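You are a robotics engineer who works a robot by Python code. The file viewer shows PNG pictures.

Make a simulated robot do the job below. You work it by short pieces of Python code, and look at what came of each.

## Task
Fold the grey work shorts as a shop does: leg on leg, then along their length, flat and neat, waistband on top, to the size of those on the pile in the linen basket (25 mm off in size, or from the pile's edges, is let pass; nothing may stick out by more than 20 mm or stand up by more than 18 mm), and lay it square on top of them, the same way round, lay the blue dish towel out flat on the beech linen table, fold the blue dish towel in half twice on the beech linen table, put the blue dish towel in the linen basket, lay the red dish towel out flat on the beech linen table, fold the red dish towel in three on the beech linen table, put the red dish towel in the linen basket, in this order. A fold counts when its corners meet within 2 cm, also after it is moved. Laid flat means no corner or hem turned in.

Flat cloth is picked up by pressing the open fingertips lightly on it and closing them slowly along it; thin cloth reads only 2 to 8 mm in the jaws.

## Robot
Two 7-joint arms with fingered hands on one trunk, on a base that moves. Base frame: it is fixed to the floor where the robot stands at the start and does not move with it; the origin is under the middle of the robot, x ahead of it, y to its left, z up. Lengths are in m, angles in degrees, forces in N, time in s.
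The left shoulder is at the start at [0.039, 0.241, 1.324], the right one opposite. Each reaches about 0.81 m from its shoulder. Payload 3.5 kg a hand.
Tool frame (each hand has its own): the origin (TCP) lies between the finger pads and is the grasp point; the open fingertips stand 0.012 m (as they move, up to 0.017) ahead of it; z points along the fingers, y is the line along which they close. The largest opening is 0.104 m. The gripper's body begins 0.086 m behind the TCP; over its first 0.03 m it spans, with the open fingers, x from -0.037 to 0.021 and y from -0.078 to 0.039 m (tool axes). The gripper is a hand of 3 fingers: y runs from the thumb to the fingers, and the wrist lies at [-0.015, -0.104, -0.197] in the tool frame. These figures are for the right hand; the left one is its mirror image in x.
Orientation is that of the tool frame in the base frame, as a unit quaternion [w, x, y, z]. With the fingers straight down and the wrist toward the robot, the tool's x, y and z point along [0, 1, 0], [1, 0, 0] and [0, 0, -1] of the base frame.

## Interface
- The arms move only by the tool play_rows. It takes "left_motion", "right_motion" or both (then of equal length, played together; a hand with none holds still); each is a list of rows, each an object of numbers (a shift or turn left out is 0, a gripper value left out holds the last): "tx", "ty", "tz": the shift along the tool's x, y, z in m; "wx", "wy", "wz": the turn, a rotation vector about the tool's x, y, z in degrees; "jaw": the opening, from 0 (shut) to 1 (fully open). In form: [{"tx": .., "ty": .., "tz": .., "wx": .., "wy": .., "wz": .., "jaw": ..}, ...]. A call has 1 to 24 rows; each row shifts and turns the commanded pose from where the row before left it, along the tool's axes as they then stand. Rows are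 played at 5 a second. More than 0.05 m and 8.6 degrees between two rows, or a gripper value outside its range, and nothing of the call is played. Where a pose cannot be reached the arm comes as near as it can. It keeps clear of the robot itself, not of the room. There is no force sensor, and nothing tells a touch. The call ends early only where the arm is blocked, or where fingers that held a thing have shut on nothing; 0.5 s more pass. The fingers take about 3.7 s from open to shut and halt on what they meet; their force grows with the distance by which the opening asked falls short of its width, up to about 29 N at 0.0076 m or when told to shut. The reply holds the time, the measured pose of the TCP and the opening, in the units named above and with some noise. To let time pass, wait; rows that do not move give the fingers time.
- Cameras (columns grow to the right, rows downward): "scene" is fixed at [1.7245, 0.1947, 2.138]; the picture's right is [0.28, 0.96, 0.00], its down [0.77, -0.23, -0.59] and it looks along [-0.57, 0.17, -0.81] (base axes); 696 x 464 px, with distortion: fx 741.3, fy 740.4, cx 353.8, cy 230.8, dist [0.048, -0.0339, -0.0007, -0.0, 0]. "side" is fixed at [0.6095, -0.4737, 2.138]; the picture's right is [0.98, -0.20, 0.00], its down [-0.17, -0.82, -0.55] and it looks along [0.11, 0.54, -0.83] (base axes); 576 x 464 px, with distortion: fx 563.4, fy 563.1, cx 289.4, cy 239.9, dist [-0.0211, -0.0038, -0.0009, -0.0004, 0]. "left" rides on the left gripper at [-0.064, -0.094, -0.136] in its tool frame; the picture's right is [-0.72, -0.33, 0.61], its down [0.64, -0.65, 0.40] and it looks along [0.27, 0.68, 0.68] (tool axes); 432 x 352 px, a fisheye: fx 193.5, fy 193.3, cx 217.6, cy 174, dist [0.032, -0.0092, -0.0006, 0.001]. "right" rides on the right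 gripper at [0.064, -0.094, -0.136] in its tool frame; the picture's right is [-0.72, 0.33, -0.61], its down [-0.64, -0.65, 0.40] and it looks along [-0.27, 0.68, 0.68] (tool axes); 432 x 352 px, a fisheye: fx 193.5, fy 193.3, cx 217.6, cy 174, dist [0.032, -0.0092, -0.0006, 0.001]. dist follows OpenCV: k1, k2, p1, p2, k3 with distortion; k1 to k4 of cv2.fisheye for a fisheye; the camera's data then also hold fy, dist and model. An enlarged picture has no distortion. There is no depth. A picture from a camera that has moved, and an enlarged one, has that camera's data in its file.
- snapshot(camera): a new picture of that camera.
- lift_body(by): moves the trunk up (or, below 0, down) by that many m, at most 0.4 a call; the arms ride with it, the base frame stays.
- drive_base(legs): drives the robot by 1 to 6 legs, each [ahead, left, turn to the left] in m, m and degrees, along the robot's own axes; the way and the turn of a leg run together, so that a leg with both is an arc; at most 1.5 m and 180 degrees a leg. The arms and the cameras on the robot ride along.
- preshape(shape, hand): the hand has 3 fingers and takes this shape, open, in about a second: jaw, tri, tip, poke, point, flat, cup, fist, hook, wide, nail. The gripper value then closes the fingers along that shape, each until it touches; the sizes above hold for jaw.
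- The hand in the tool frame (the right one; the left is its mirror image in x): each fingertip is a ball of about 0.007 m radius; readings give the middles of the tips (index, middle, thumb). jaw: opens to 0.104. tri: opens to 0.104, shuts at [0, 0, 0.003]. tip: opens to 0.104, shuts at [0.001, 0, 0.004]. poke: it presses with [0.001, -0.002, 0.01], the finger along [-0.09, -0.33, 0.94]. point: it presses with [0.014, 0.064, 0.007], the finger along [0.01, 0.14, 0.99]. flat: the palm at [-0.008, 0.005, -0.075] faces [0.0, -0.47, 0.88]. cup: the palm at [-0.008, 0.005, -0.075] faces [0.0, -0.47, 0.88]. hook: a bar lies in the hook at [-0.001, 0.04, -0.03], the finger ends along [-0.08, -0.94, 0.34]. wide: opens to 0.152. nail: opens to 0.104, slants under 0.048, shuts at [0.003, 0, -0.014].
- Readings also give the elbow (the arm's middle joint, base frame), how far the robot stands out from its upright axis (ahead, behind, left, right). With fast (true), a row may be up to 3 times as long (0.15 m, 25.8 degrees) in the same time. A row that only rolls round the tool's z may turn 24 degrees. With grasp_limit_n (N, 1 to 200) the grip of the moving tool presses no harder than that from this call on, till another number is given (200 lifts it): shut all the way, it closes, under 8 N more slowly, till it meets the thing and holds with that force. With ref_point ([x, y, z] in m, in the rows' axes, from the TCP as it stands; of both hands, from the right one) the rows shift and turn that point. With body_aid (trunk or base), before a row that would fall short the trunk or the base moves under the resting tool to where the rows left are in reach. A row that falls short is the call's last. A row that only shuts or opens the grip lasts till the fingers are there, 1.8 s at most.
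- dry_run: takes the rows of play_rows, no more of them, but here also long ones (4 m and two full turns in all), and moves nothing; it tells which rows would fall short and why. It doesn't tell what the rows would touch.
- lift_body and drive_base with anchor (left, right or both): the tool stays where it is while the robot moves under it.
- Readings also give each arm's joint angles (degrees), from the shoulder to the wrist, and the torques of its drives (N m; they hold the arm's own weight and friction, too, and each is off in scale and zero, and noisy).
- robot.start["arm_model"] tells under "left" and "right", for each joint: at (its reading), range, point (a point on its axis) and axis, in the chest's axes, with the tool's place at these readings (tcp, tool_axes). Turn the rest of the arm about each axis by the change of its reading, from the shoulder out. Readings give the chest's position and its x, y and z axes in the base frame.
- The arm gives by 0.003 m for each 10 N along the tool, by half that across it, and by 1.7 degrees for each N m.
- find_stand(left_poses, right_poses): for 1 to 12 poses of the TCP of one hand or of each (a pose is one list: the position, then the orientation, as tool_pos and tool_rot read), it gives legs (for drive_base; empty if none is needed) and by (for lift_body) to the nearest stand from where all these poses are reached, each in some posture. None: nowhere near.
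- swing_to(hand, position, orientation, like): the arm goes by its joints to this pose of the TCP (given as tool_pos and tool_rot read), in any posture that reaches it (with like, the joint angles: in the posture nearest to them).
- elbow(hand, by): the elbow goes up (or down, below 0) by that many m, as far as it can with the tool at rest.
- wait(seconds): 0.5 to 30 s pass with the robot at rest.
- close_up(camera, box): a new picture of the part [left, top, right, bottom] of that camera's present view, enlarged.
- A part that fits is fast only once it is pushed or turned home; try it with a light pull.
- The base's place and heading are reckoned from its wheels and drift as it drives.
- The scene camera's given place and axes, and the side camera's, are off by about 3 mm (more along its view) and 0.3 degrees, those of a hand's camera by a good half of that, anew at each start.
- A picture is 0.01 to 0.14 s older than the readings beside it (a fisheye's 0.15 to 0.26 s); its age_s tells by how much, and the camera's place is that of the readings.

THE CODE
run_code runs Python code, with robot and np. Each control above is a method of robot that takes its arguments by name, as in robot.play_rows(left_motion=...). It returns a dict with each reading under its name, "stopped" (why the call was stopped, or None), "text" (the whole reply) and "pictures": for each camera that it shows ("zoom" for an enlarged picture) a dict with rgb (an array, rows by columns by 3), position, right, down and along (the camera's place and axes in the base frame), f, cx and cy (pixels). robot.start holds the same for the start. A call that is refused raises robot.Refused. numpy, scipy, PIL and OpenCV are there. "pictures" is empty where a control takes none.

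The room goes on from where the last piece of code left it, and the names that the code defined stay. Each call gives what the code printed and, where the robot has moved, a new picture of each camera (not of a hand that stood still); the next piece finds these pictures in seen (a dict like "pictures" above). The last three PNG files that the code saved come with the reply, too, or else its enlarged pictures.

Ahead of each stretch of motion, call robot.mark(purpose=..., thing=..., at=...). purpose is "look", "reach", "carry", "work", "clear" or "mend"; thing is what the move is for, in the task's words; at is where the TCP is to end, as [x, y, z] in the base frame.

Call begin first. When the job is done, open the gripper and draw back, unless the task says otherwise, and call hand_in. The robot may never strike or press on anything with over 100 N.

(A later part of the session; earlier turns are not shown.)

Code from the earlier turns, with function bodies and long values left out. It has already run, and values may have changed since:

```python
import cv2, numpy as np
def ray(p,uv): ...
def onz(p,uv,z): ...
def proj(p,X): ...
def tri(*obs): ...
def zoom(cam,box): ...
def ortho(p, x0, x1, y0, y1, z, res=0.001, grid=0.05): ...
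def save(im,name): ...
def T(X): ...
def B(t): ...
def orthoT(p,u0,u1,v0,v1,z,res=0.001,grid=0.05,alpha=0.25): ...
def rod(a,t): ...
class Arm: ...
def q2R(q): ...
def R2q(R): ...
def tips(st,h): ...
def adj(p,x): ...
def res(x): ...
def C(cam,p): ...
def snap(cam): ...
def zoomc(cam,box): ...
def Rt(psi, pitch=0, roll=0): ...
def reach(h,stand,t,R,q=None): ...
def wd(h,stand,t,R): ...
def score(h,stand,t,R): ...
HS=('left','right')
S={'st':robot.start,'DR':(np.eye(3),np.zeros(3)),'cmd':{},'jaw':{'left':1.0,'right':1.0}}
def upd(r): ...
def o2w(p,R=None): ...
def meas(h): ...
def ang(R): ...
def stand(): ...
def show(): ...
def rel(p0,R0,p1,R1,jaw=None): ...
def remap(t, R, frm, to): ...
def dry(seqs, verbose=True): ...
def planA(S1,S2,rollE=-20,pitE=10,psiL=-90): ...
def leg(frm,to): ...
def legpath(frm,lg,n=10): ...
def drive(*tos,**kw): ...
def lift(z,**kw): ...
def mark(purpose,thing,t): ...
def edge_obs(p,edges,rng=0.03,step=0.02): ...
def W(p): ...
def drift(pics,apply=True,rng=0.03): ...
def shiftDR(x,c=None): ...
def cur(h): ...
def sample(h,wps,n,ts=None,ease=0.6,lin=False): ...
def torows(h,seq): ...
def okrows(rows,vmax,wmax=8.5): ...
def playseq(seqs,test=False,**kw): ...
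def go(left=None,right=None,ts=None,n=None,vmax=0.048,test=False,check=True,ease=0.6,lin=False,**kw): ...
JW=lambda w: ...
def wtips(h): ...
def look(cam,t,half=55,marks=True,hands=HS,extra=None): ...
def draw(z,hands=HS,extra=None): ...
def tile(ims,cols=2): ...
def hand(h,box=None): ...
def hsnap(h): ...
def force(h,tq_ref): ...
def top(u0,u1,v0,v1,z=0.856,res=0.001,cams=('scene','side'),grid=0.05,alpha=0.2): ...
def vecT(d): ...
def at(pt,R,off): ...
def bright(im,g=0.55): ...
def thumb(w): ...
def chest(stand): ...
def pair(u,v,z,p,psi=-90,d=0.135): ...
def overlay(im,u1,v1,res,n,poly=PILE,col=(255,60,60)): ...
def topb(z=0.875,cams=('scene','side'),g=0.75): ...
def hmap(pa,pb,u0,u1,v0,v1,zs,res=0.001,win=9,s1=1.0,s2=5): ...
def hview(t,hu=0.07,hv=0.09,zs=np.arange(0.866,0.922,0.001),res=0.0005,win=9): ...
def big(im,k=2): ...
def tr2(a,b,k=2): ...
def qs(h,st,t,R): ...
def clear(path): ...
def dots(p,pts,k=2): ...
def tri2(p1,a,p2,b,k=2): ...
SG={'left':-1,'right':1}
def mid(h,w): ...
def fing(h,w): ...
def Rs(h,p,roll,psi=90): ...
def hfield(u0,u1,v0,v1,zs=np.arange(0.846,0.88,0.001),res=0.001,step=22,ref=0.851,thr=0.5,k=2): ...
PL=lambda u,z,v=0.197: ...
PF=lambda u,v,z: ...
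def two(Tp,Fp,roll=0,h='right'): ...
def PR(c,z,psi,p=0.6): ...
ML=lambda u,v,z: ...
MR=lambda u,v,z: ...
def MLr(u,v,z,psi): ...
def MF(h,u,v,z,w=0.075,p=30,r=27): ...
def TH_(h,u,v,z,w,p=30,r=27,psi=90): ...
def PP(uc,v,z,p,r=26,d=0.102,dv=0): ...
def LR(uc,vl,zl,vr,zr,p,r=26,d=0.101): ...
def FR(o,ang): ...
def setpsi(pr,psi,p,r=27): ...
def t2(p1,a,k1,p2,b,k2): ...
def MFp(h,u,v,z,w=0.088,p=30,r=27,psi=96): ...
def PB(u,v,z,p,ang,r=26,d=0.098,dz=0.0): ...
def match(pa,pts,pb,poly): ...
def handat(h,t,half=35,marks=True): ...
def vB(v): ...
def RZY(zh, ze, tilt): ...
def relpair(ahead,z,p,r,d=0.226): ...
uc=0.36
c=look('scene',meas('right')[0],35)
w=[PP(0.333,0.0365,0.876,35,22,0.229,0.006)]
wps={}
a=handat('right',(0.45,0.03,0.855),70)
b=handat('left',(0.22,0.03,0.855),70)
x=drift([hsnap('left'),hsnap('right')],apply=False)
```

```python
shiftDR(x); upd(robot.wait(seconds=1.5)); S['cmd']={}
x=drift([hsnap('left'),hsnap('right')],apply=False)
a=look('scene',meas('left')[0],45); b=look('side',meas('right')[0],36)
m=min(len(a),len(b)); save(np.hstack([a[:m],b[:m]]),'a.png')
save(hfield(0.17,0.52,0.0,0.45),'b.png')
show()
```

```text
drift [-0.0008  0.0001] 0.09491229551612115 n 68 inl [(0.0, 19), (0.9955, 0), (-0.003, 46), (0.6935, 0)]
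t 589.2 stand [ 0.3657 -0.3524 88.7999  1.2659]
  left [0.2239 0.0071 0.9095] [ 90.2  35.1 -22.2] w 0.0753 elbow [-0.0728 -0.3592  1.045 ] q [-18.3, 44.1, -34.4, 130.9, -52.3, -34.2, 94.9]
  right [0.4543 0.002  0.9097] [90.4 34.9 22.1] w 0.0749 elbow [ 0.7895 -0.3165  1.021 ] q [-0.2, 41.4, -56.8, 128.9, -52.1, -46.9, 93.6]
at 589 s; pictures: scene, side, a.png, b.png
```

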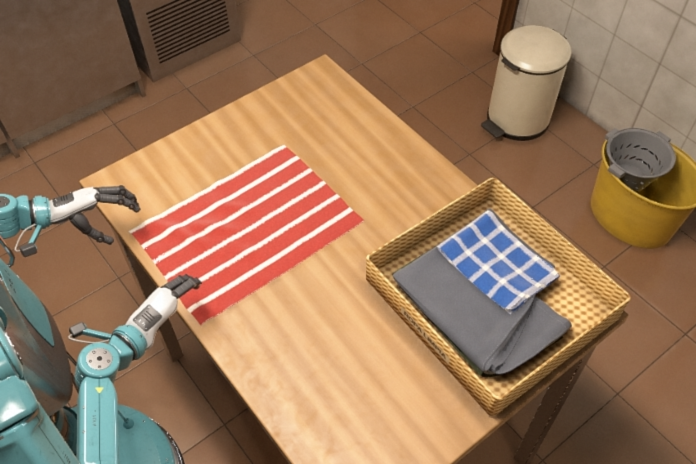

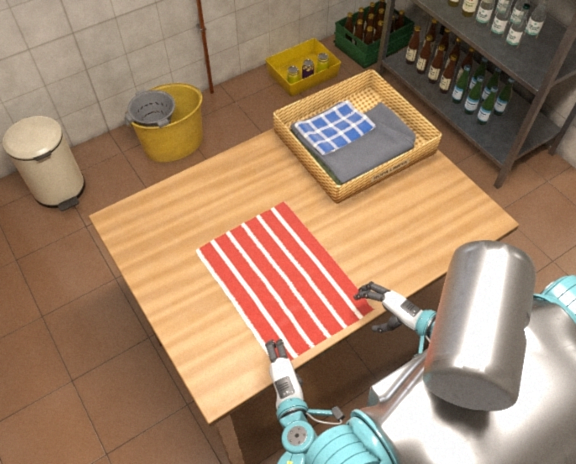

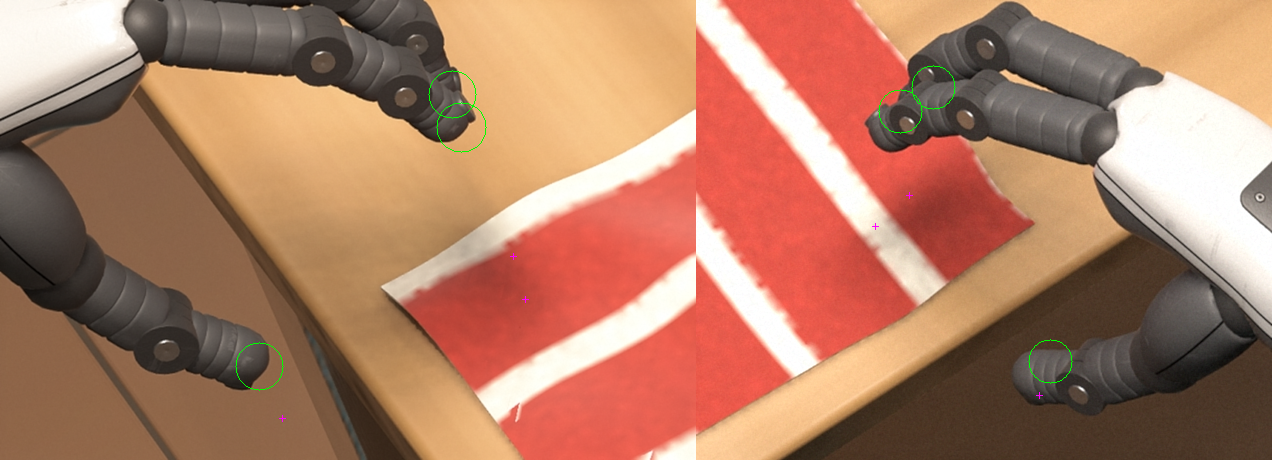

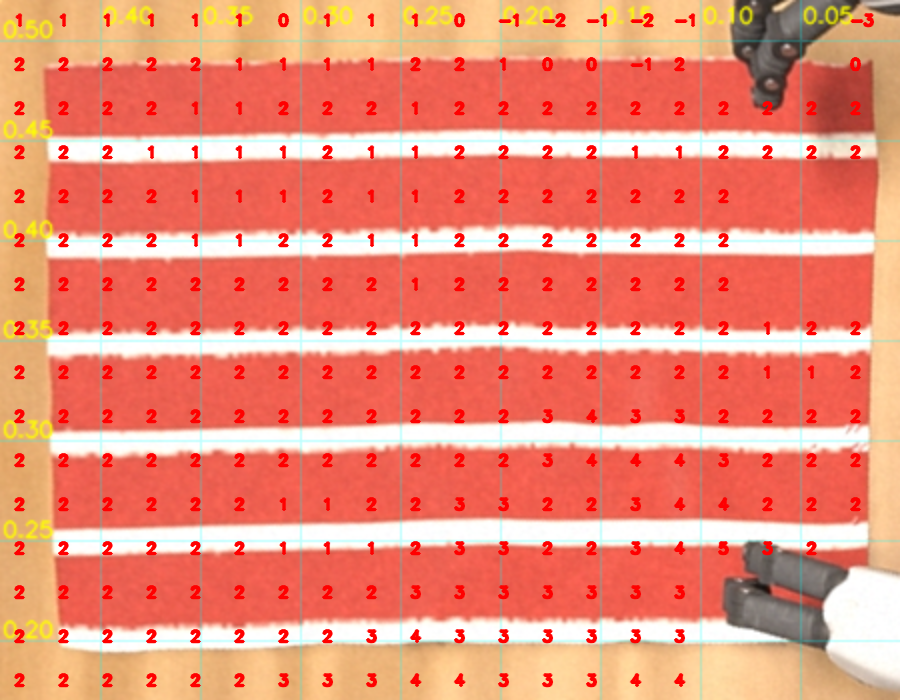

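```python
shiftDR(np.array([-0.002,-0.0015,0]))
UM={'left':0.216,'right':0.470}
mark('reach','red dish towel',(0.46,-0.03,0.84))
wps={}
for h in HS:
    u=UM[h]
    wps[h]=[MF(h,u,0.049,0.885,0.085,31,26),MF(h,u,0.049,0.866,0.085,30,27),MF(h,u,0.049,0.857,0.085,30,27),MF(h,u,0.049,0.857,0.085,30,27),MF(h,u,0.009,0.857,0.082,30,27),MF(h,u,0.009,0.857,0.082,30,27)]
    print(h,[np.round(w_[0]+vecT(w_[1]@np.array(thumb(0.085))),3) for w_ in wps[h][:3]])
go(left=wps['left'],right=wps['right'],ts=[3,4,6,7,12,13],n=13,ease=0,lin=True)
show()
save(top(0.15,0.58,-0.08,0.46,z=0.854,res=0.0008),'a.png')
a=handat('right',(0.46,-0.01,0.855),60); b=handat('left',(0.22,-0.01,0.855),60)
save(np.hstack([b,a]),'b.png')
```

```text
left [array([ 0.225, -0.039,  0.839]), array([ 0.225, -0.04 ,  0.822]), array([ 0.225, -0.04 ,  0.813])]
right [array([ 0.461, -0.039,  0.839]), array([ 0.461, -0.04 ,  0.822]), array([ 0.461, -0.04 ,  0.813])]
dry: 13 rows ok
t 592.1 stand [ 0.3637 -0.3539 88.7999  1.2667]
  left [ 0.2233 -0.0362  0.8407] [ 90.   29.7 -26.7] w 0.0827 elbow [-0.0458 -0.4093  1.041 ] q [-28.2, 36.4, -27.4, 120.0, -68.0, -18.3, 109.6]
  right [ 0.4618 -0.0362  0.8409] [90.  30.4 26.7] w 0.0819 elbow [ 0.7899 -0.3467  1.028 ] q [-7.3, 42.2, -55.5, 118.3, -66.3, -37.1, 113.1]
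at 592 s; pictures: scene, right, left, side, a.png, b.png
```

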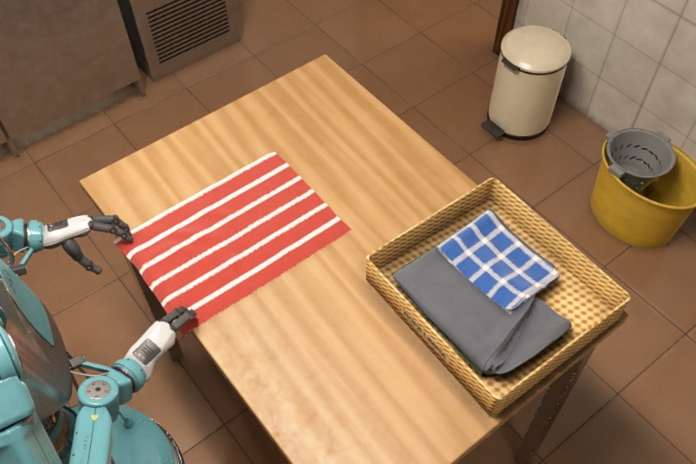

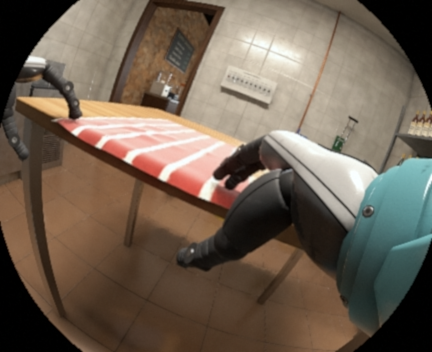

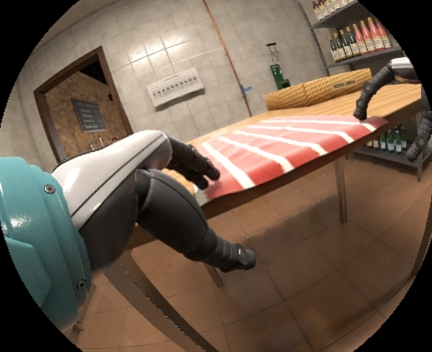

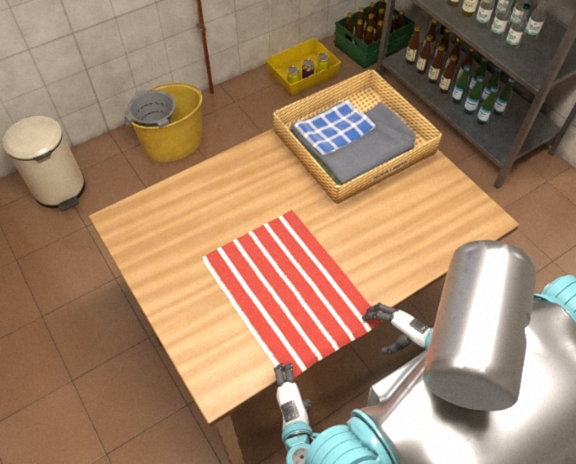

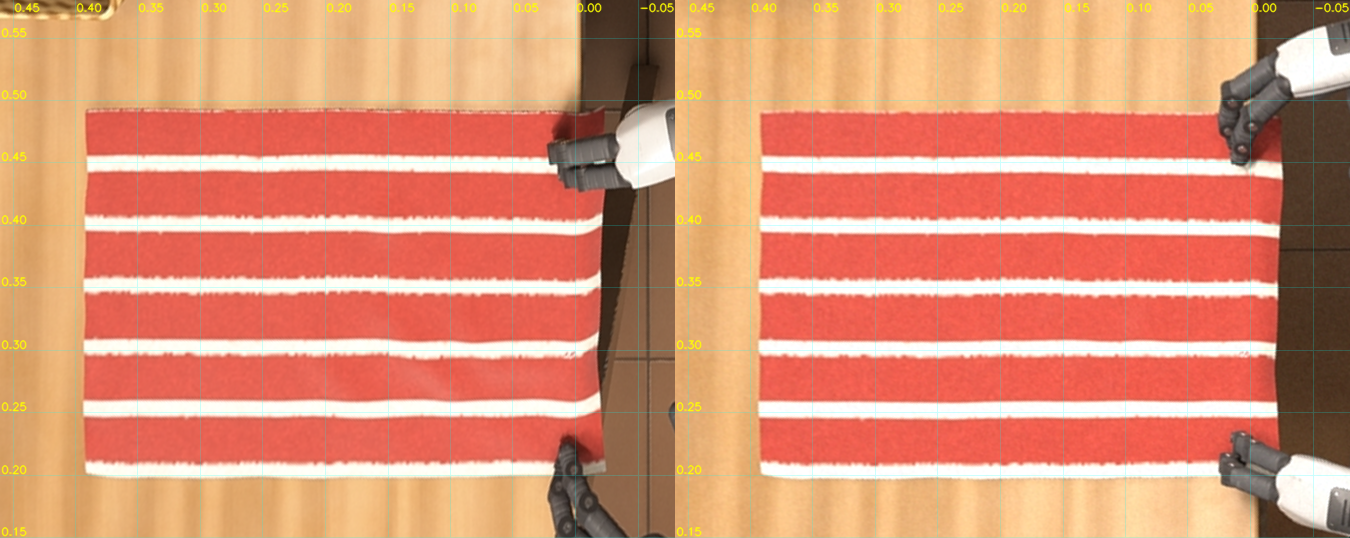

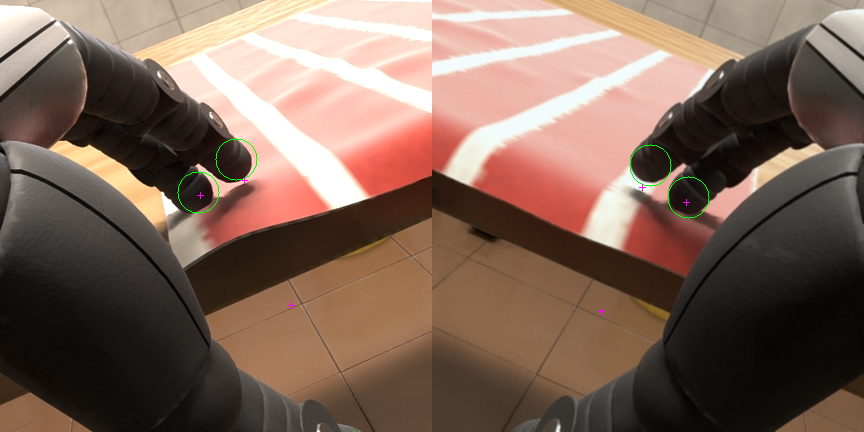

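```python
UT={'left':0.225,'right':0.463}
mark('reach','red dish towel',(0.463,0.008,0.876))
wps={}
for h in HS:
    L=[MF(h,UM[h],0.010,0.866,0.08,33,27)]
    for v_,z_,w_,p_ in [(-0.034,0.823,0.074,37),(-0.017,0.824,0.064,40),(-0.015,0.850,0.048,40),(-0.012,0.862,0.034,39),(-0.004,0.868,0.018,38)]:
        L.append(TH_(h,UT[h],v_,z_,w_,p_,27))
    L+=[(np.array([UT[h]+0.001*SG[h],0.007,0.876]),Rs(h,38,27),0.0)]*2
    wps[h]=L
print(SG)
go(left=wps['left'],right=wps['right'],ts=[2,5,7,10,13,16,19,21],n=21,ease=0,lin=True,grasp_limit_n=15)
show()
a=handat('right',(0.463,0.005,0.87),50); b=handat('left',(0.225,0.005,0.87),50)
save(np.hstack([b,a]),'b.png')
a=look('scene',meas('left')[0],35); b=look('side',meas('right')[0],28)
m=min(len(a),len(b)); save(np.hstack([a[:m],b[:m]]),'c.png')
save(top(0.15,0.58,-0.08,0.46,z=0.854,res=0.0008),'a.png')
```

```text
{'left': -1, 'right': 1}
dry: 21 rows ok
t 596.8 stand [ 0.3637 -0.3539 88.7999  1.2667]
  left [0.2234 0.0079 0.8754] [ 90.1  38.  -26.9] w 0.0 elbow [-0.0271 -0.4021  1.025 ] q [-25.0, 31.9, -22.6, 119.5, -75.0, -13.0, 112.6]
  right [0.4644 0.0072 0.8753] [89.9 38.2 26.8] w 0.0 elbow [ 0.7866 -0.3323  1.023 ] q [-4.0, 41.2, -52.4, 118.0, -70.2, -35.0, 114.5]
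at 597 s; pictures: scene, right, left, side, b.png, c.png, a.png
```

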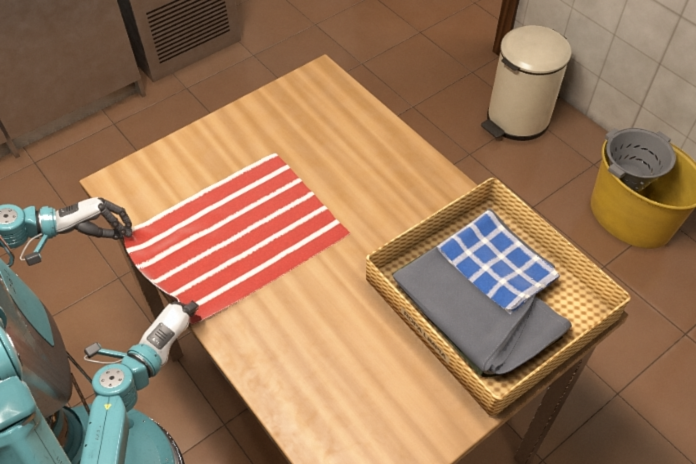

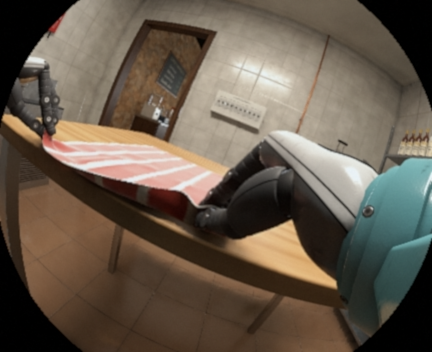

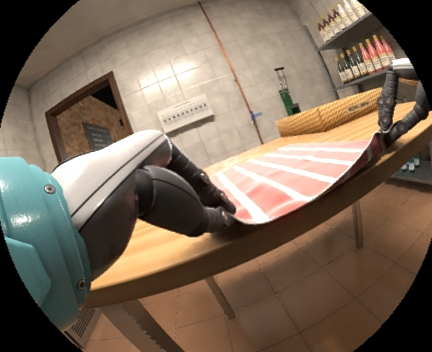

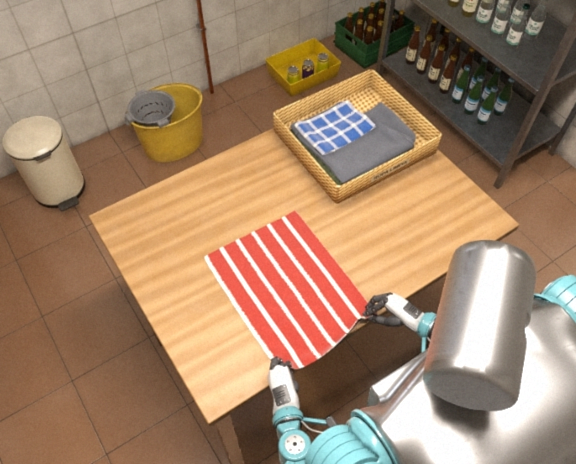

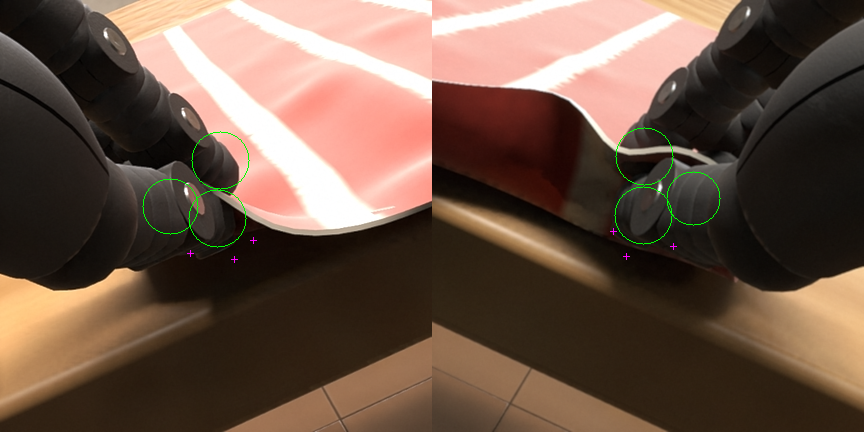

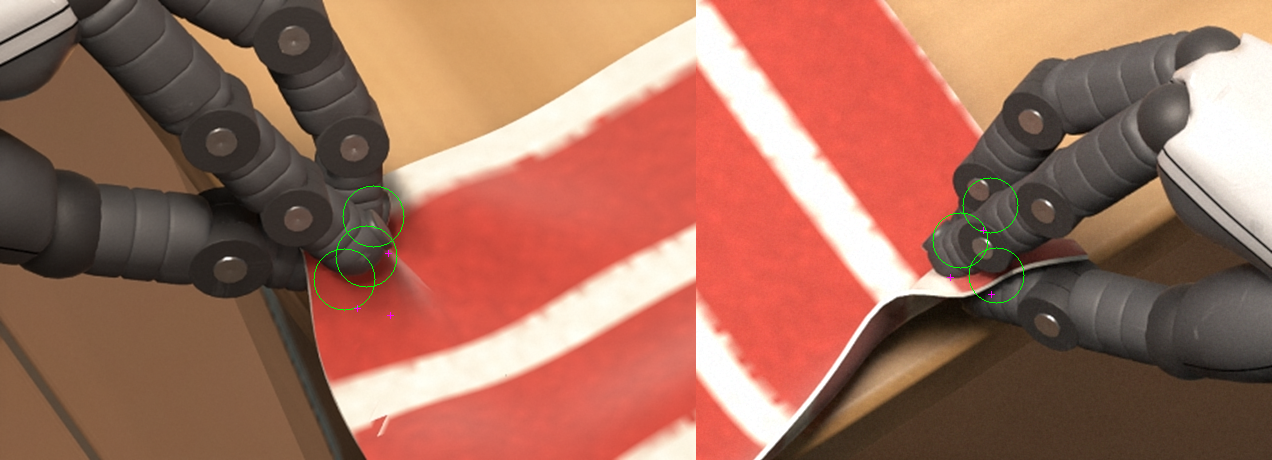

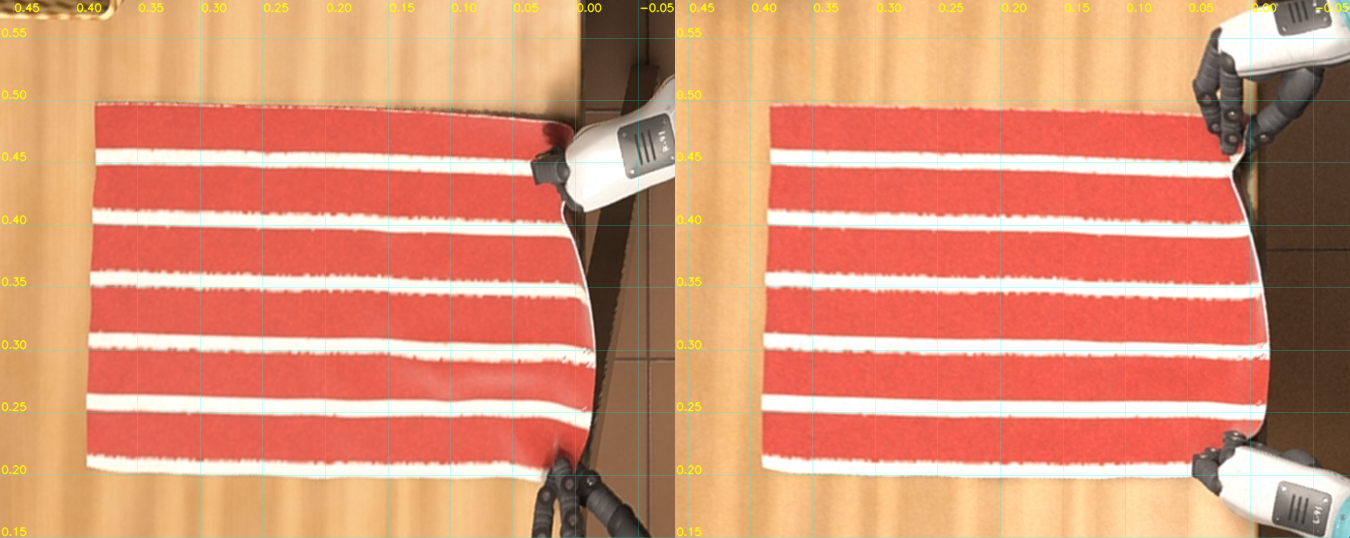

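```python
st_={h:cur(h)[0].copy() for h in HS}
en={'left':np.array([0.228,0.225]),'right':np.array([0.473,0.220])}
mark('work','red dish towel',(0.473,0.220,0.876))
wps={h:[(np.r_[st_[h][:2]+(en[h]-st_[h][:2])*s_,z_],Rs(h,p_,r_),0.0) for s_,z_,p_,r_ in ((0.17,0.911,40,26),(0.5,0.949,24,22),(0.82,0.918,10,17),(1,0.877,4,14))] for h in HS}
go(left=wps['left'],right=wps['right'],ts=[3,8,13,17],n=17,ease=0.8)
show()
save(top(0.15,0.58,0.05,0.46,z=0.856,res=0.0007),'a.png')
a=look('scene',meas('left')[0]-np.array([0,0.04,0]),55); b=look('side',meas('right')[0]-np.array([0,0.04,0]),45)
m=min(len(a),len(b)); save(np.hstack([a[:m],b[:m]]),'c.png')
```

```text
dry: 17 rows ok
t 601.7 stand [ 0.3637 -0.3539 88.7999  1.2659]
  left [0.2273 0.2253 0.8756] [ 89.8   4.2 -13.9] w 0.0 elbow [-0.0142 -0.1067  1.074 ] q [46.2, 32.8, -56.9, 87.9, 26.9, -52.7, 56.8]
  right [0.4734 0.2203 0.8768] [89.9  4.1 13.8] w 0.0 elbow [ 0.7242 -0.1021  1.076 ] q [50.1, 27.0, -62.5, 85.3, 25.0, -53.9, 60.3]
at 602 s; pictures: scene, right, left, side, a.png, c.png
```

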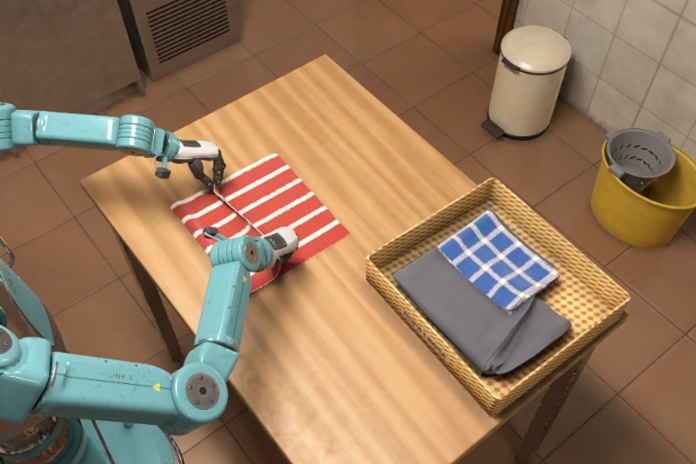

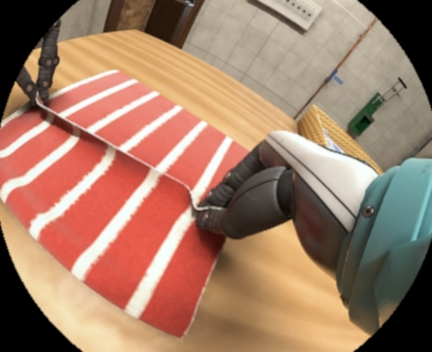

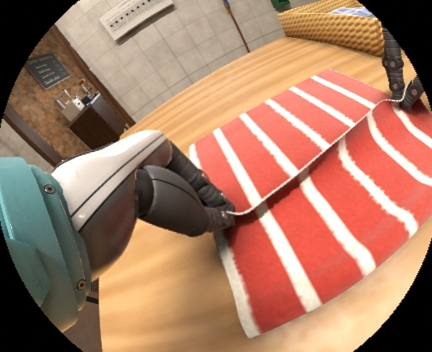

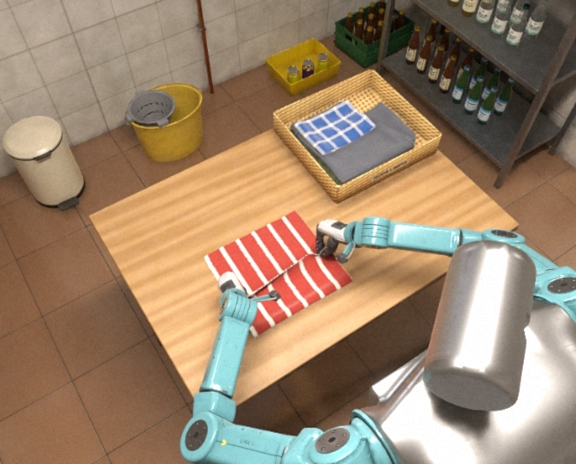

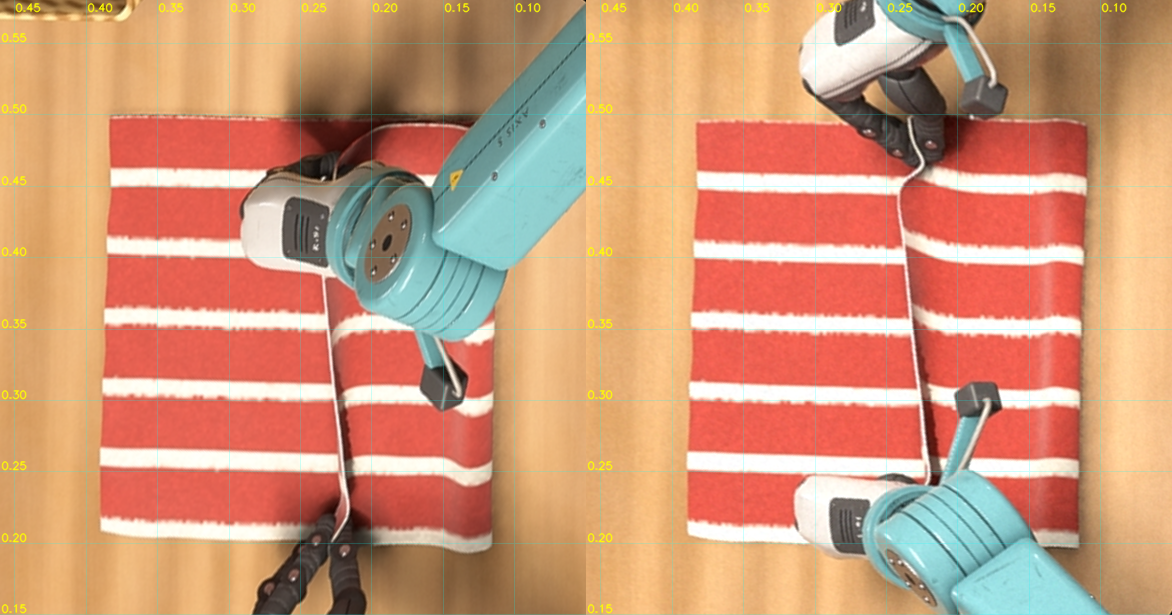

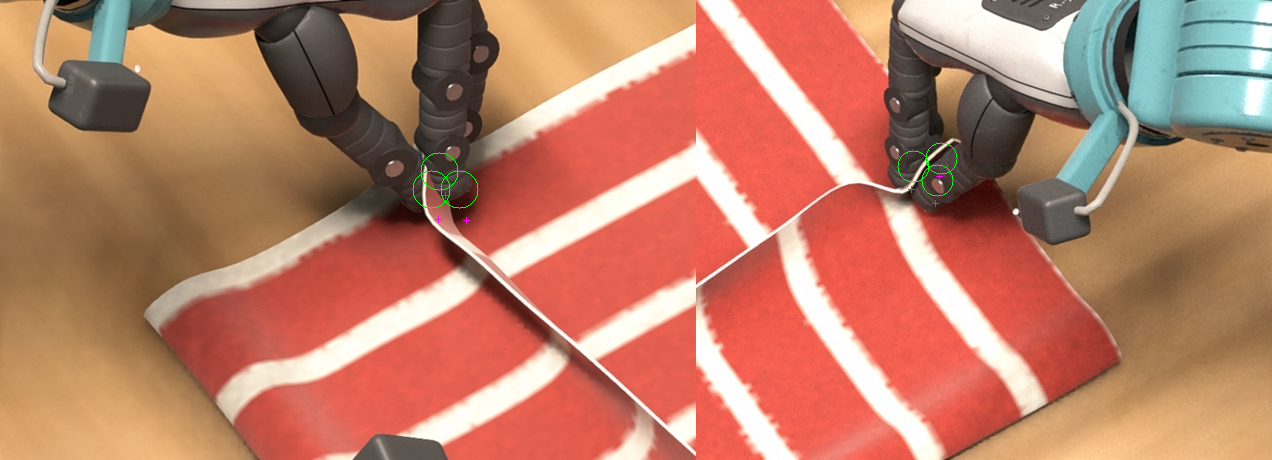

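```python
mark('clear','red dish towel',(0.473,0.23,0.92))
wps={}
for h in HS:
    t,R=cur(h); th=t+vecT(R@np.array(thumb(0.002))); print(th)
    L=[]
    for dv,z_,w_,p_,r_ in ((0.001,th[2],0.014,6,14),(0.003,0.872,0.03,13,15),(0.009,0.870,0.048,21,17),(0.017,0.867,0.06,25,18),(0.012,0.895,0.068,20,20)):
        L.append(TH_(h,th[0],th[1]+dv,z_,w_,p_,r_))
    wps[h]=L
go(left=wps['left'],right=wps['right'],ts=[3,6,9,12,15],n=15,ease=0,lin=True)
show()
save(top(0.15,0.58,0.05,0.46,z=0.856,res=0.0007),'a.png')
a=look('scene',(0.23,0.2,0.86),55); b=look('side',(0.47,0.2,0.86),45)
m=min(len(a),len(b)); save(np.hstack([a[:m],b[:m]]),'c.png')
```

```text
[0.2287 0.2172 0.8735]
[0.4723 0.2122 0.8735]
dry: 15 rows ok
t 605.1 stand [ 0.3637 -0.3539 88.7999  1.266 ]
  left [0.2265 0.2671 0.9095] [ 90.   19.9 -19.5] w 0.0675 elbow [-0.0174 -0.1182  1.067 ] q [42.9, 33.4, -52.9, 86.6, 14.9, -36.5, 61.5]
  right [0.4748 0.2624 0.9107] [89.8 19.8 19.7] w 0.069 elbow [ 0.7317 -0.1125  1.07  ] q [47.5, 28.4, -59.7, 84.3, 11.7, -37.9, 66.8]
at 605 s; pictures: scene, right, left, side, a.png, c.png
```

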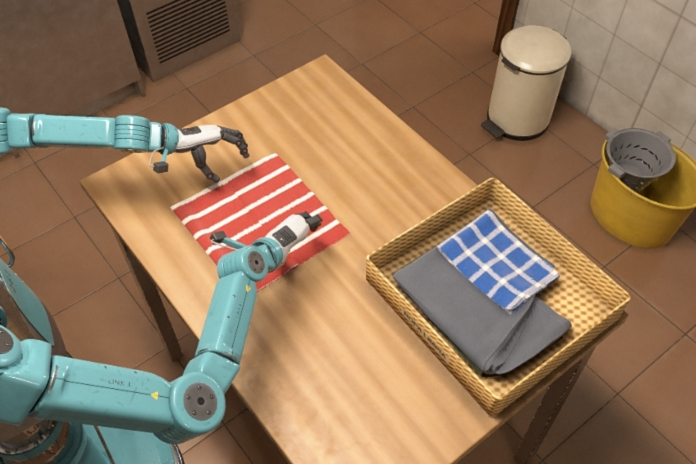

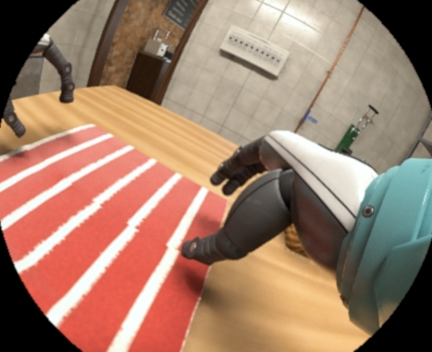

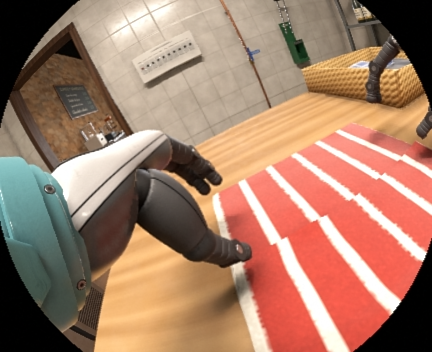

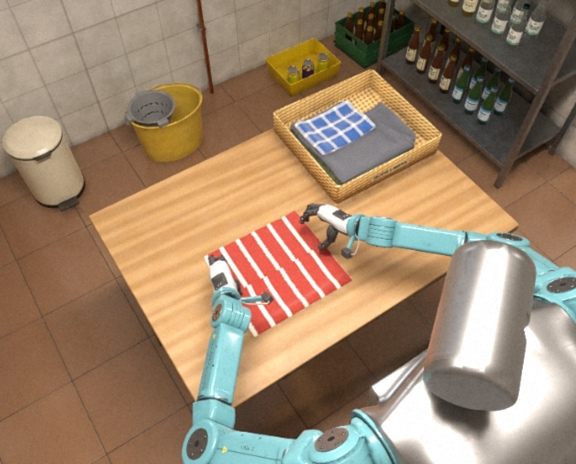

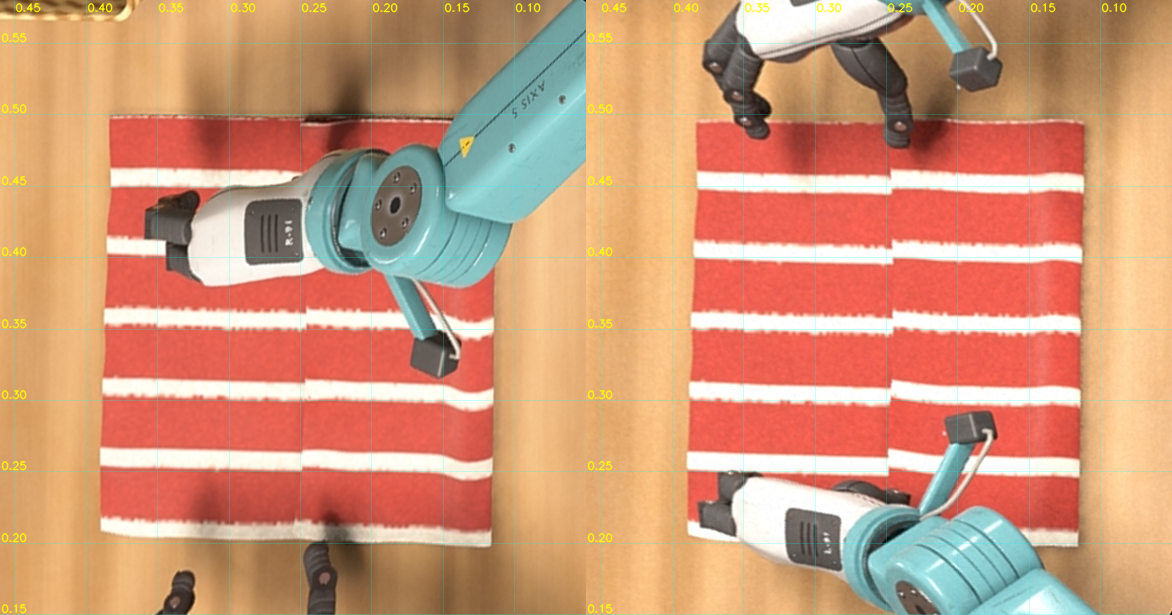

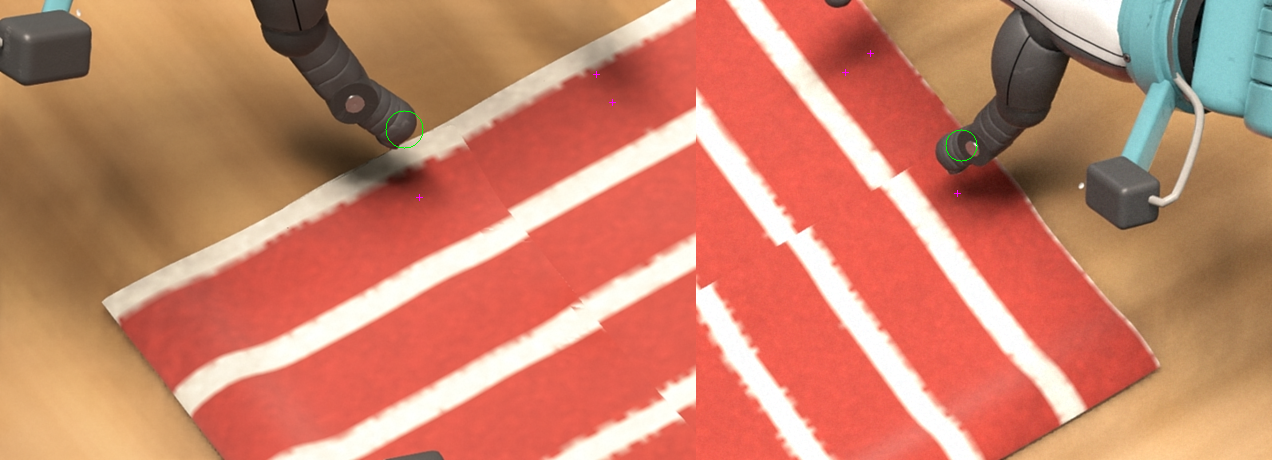

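```python
UM={'left':0.216,'right':0.475}; V0={'left':0.152,'right':0.148}
mark('work','red dish towel',(0.466,-0.035,0.842))
wps={}
for h in HS:
    u=UM[h]; v0=V0[h]
    wps[h]=[MF(h,u,0.24,0.915,0.072,10,24),MF(h,u,v0+0.01,0.888,0.075,1,27),MF(h,u,v0,0.868,0.075,0,27),MF(h,u,v0,0.858,0.075,0,27),MF(h,u,v0,0.858,0.075,0,27),
            MF(h,u,0.072,0.858,0.075,0,27),MF(h,u,0.04,0.858,0.077,14,27),MF(h,u,0.010,0.858,0.08,28,27),MF(h,u,0.010,0.858,0.08,28,27)]
go(left=wps['left'],right=wps['right'],ts=[2.5,5,6,8,9,15,19,23,24],n=24,ease=0,lin=True)
show()
save(top(0.15,0.58,-0.08,0.36,z=0.856,res=0.0007),'a.png')
a=handat('right',(0.46,-0.01,0.855),60); b=handat('left',(0.22,-0.01,0.855),60)
save(np.hstack([b,a]),'b.png')
```

```text
dry: 24 rows ok
t 610.4 stand [ 0.3637 -0.3539 88.7999  1.2659]
  left [ 0.2232 -0.0354  0.8431] [ 89.8  28.  -26.8] w 0.08 elbow [-0.0648 -0.3884  1.047 ] q [-24.6, 41.5, -32.4, 121.6, -62.3, -23.5, 108.5]
  right [ 0.4674 -0.0353  0.8437] [90.  28.2 26.9] w 0.0819 elbow [ 0.7944 -0.349   1.031 ] q [-8.2, 43.2, -53.0, 120.5, -59.6, -35.8, 108.5]
at 611 s; pictures: scene, right, left, side, a.png, b.png
```

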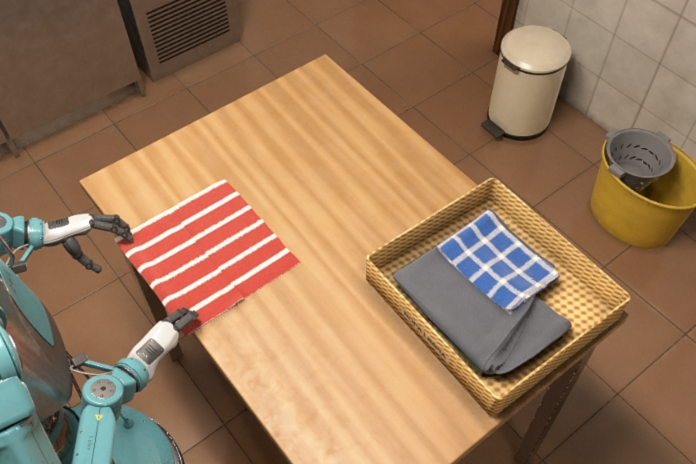

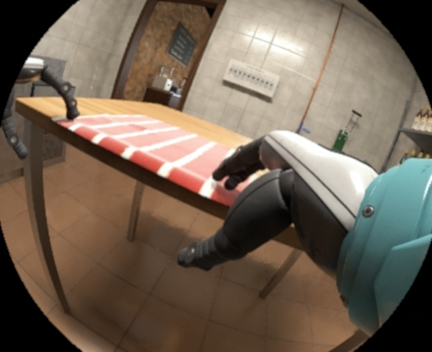

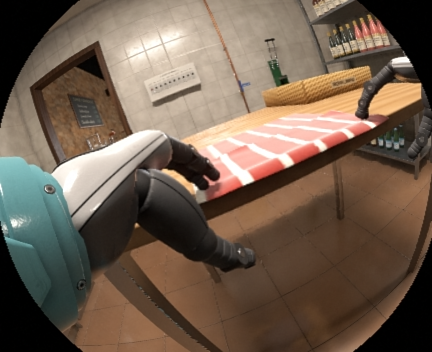

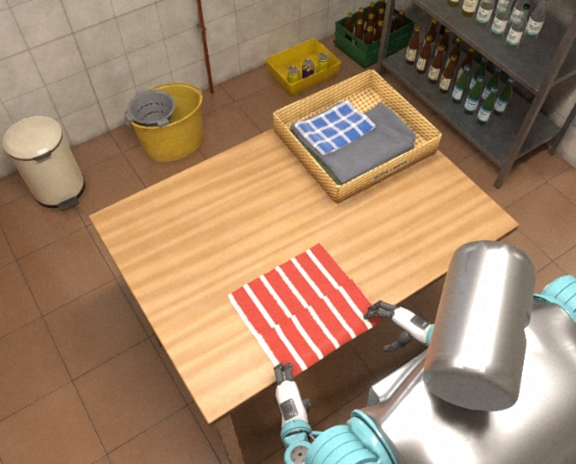

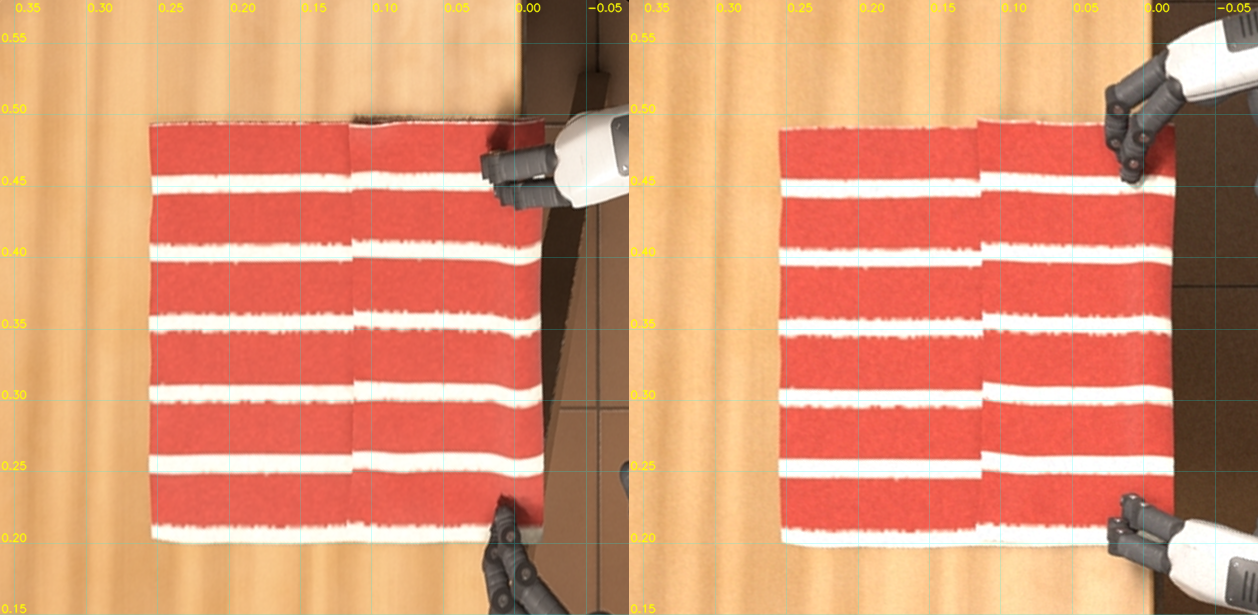

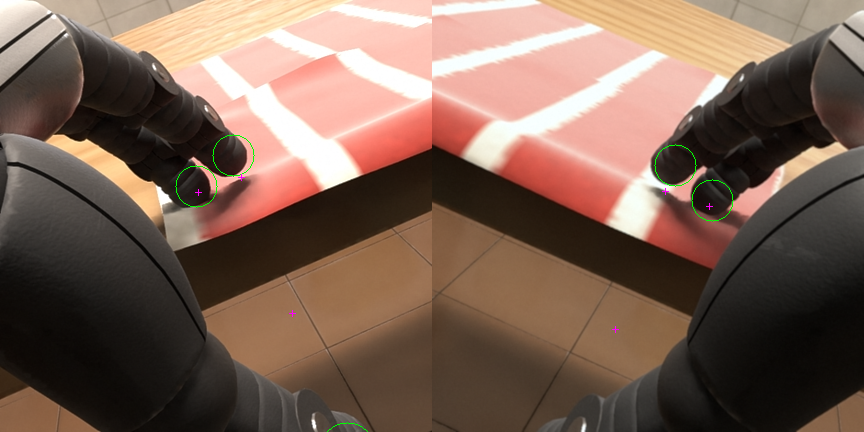

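```python
UT={'left':0.226,'right':0.466}
mark('reach','red dish towel',(0.467,0.007,0.876))
wps={}
for h in HS:
    L=[MF(h,UM[h],0.010,0.867,0.08,32,27)]
    for v_,z_,w_,p_ in [(-0.034,0.822,0.076,37),(-0.016,0.822,0.068,40),(-0.014,0.849,0.05,40),(-0.011,0.862,0.036,39),(-0.003,0.868,0.02,38)]:
        L.append(TH_(h,UT[h],v_,z_,w_,p_,27))
    L+=[(np.array([UT[h]+0.001*SG[h],0.008,0.876]),Rs(h,38,27),0.0)]*2
    wps[h]=L
go(left=wps['left'],right=wps['right'],ts=[2,5,7,10,13,16,19,21],n=21,ease=0,lin=True,grasp_limit_n=12)
show()
a=handat('right',(0.466,0.005,0.87),50); b=handat('left',(0.225,0.005,0.87),50)
save(np.hstack([b,a]),'b.png')
a=look('scene',meas('left')[0],35); b=look('side',meas('right')[0],28)
m=min(len(a),len(b)); save(np.hstack([a[:m],b[:m]]),'c.png')
save(top(0.15,0.58,-0.08,0.36,z=0.856,res=0.0007),'a.png')
```

```text
dry: 21 rows ok
t 615.2 stand [ 0.3637 -0.3539 88.7999  1.2658]
  left [0.2236 0.0087 0.8755] [ 89.6  37.8 -26.6] w 0.0 elbow [-0.0364 -0.3943  1.027 ] q [-23.7, 34.1, -24.7, 119.9, -73.2, -15.4, 112.1]
  right [0.4676 0.0082 0.8757] [90.2 38.2 26.7] w 0.0 elbow [ 0.786  -0.3384  1.022 ] q [-5.7, 40.8, -49.7, 118.3, -70.0, -32.8, 113.8]
at 616 s; pictures: scene, right, left, side, b.png, c.png, a.png
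```

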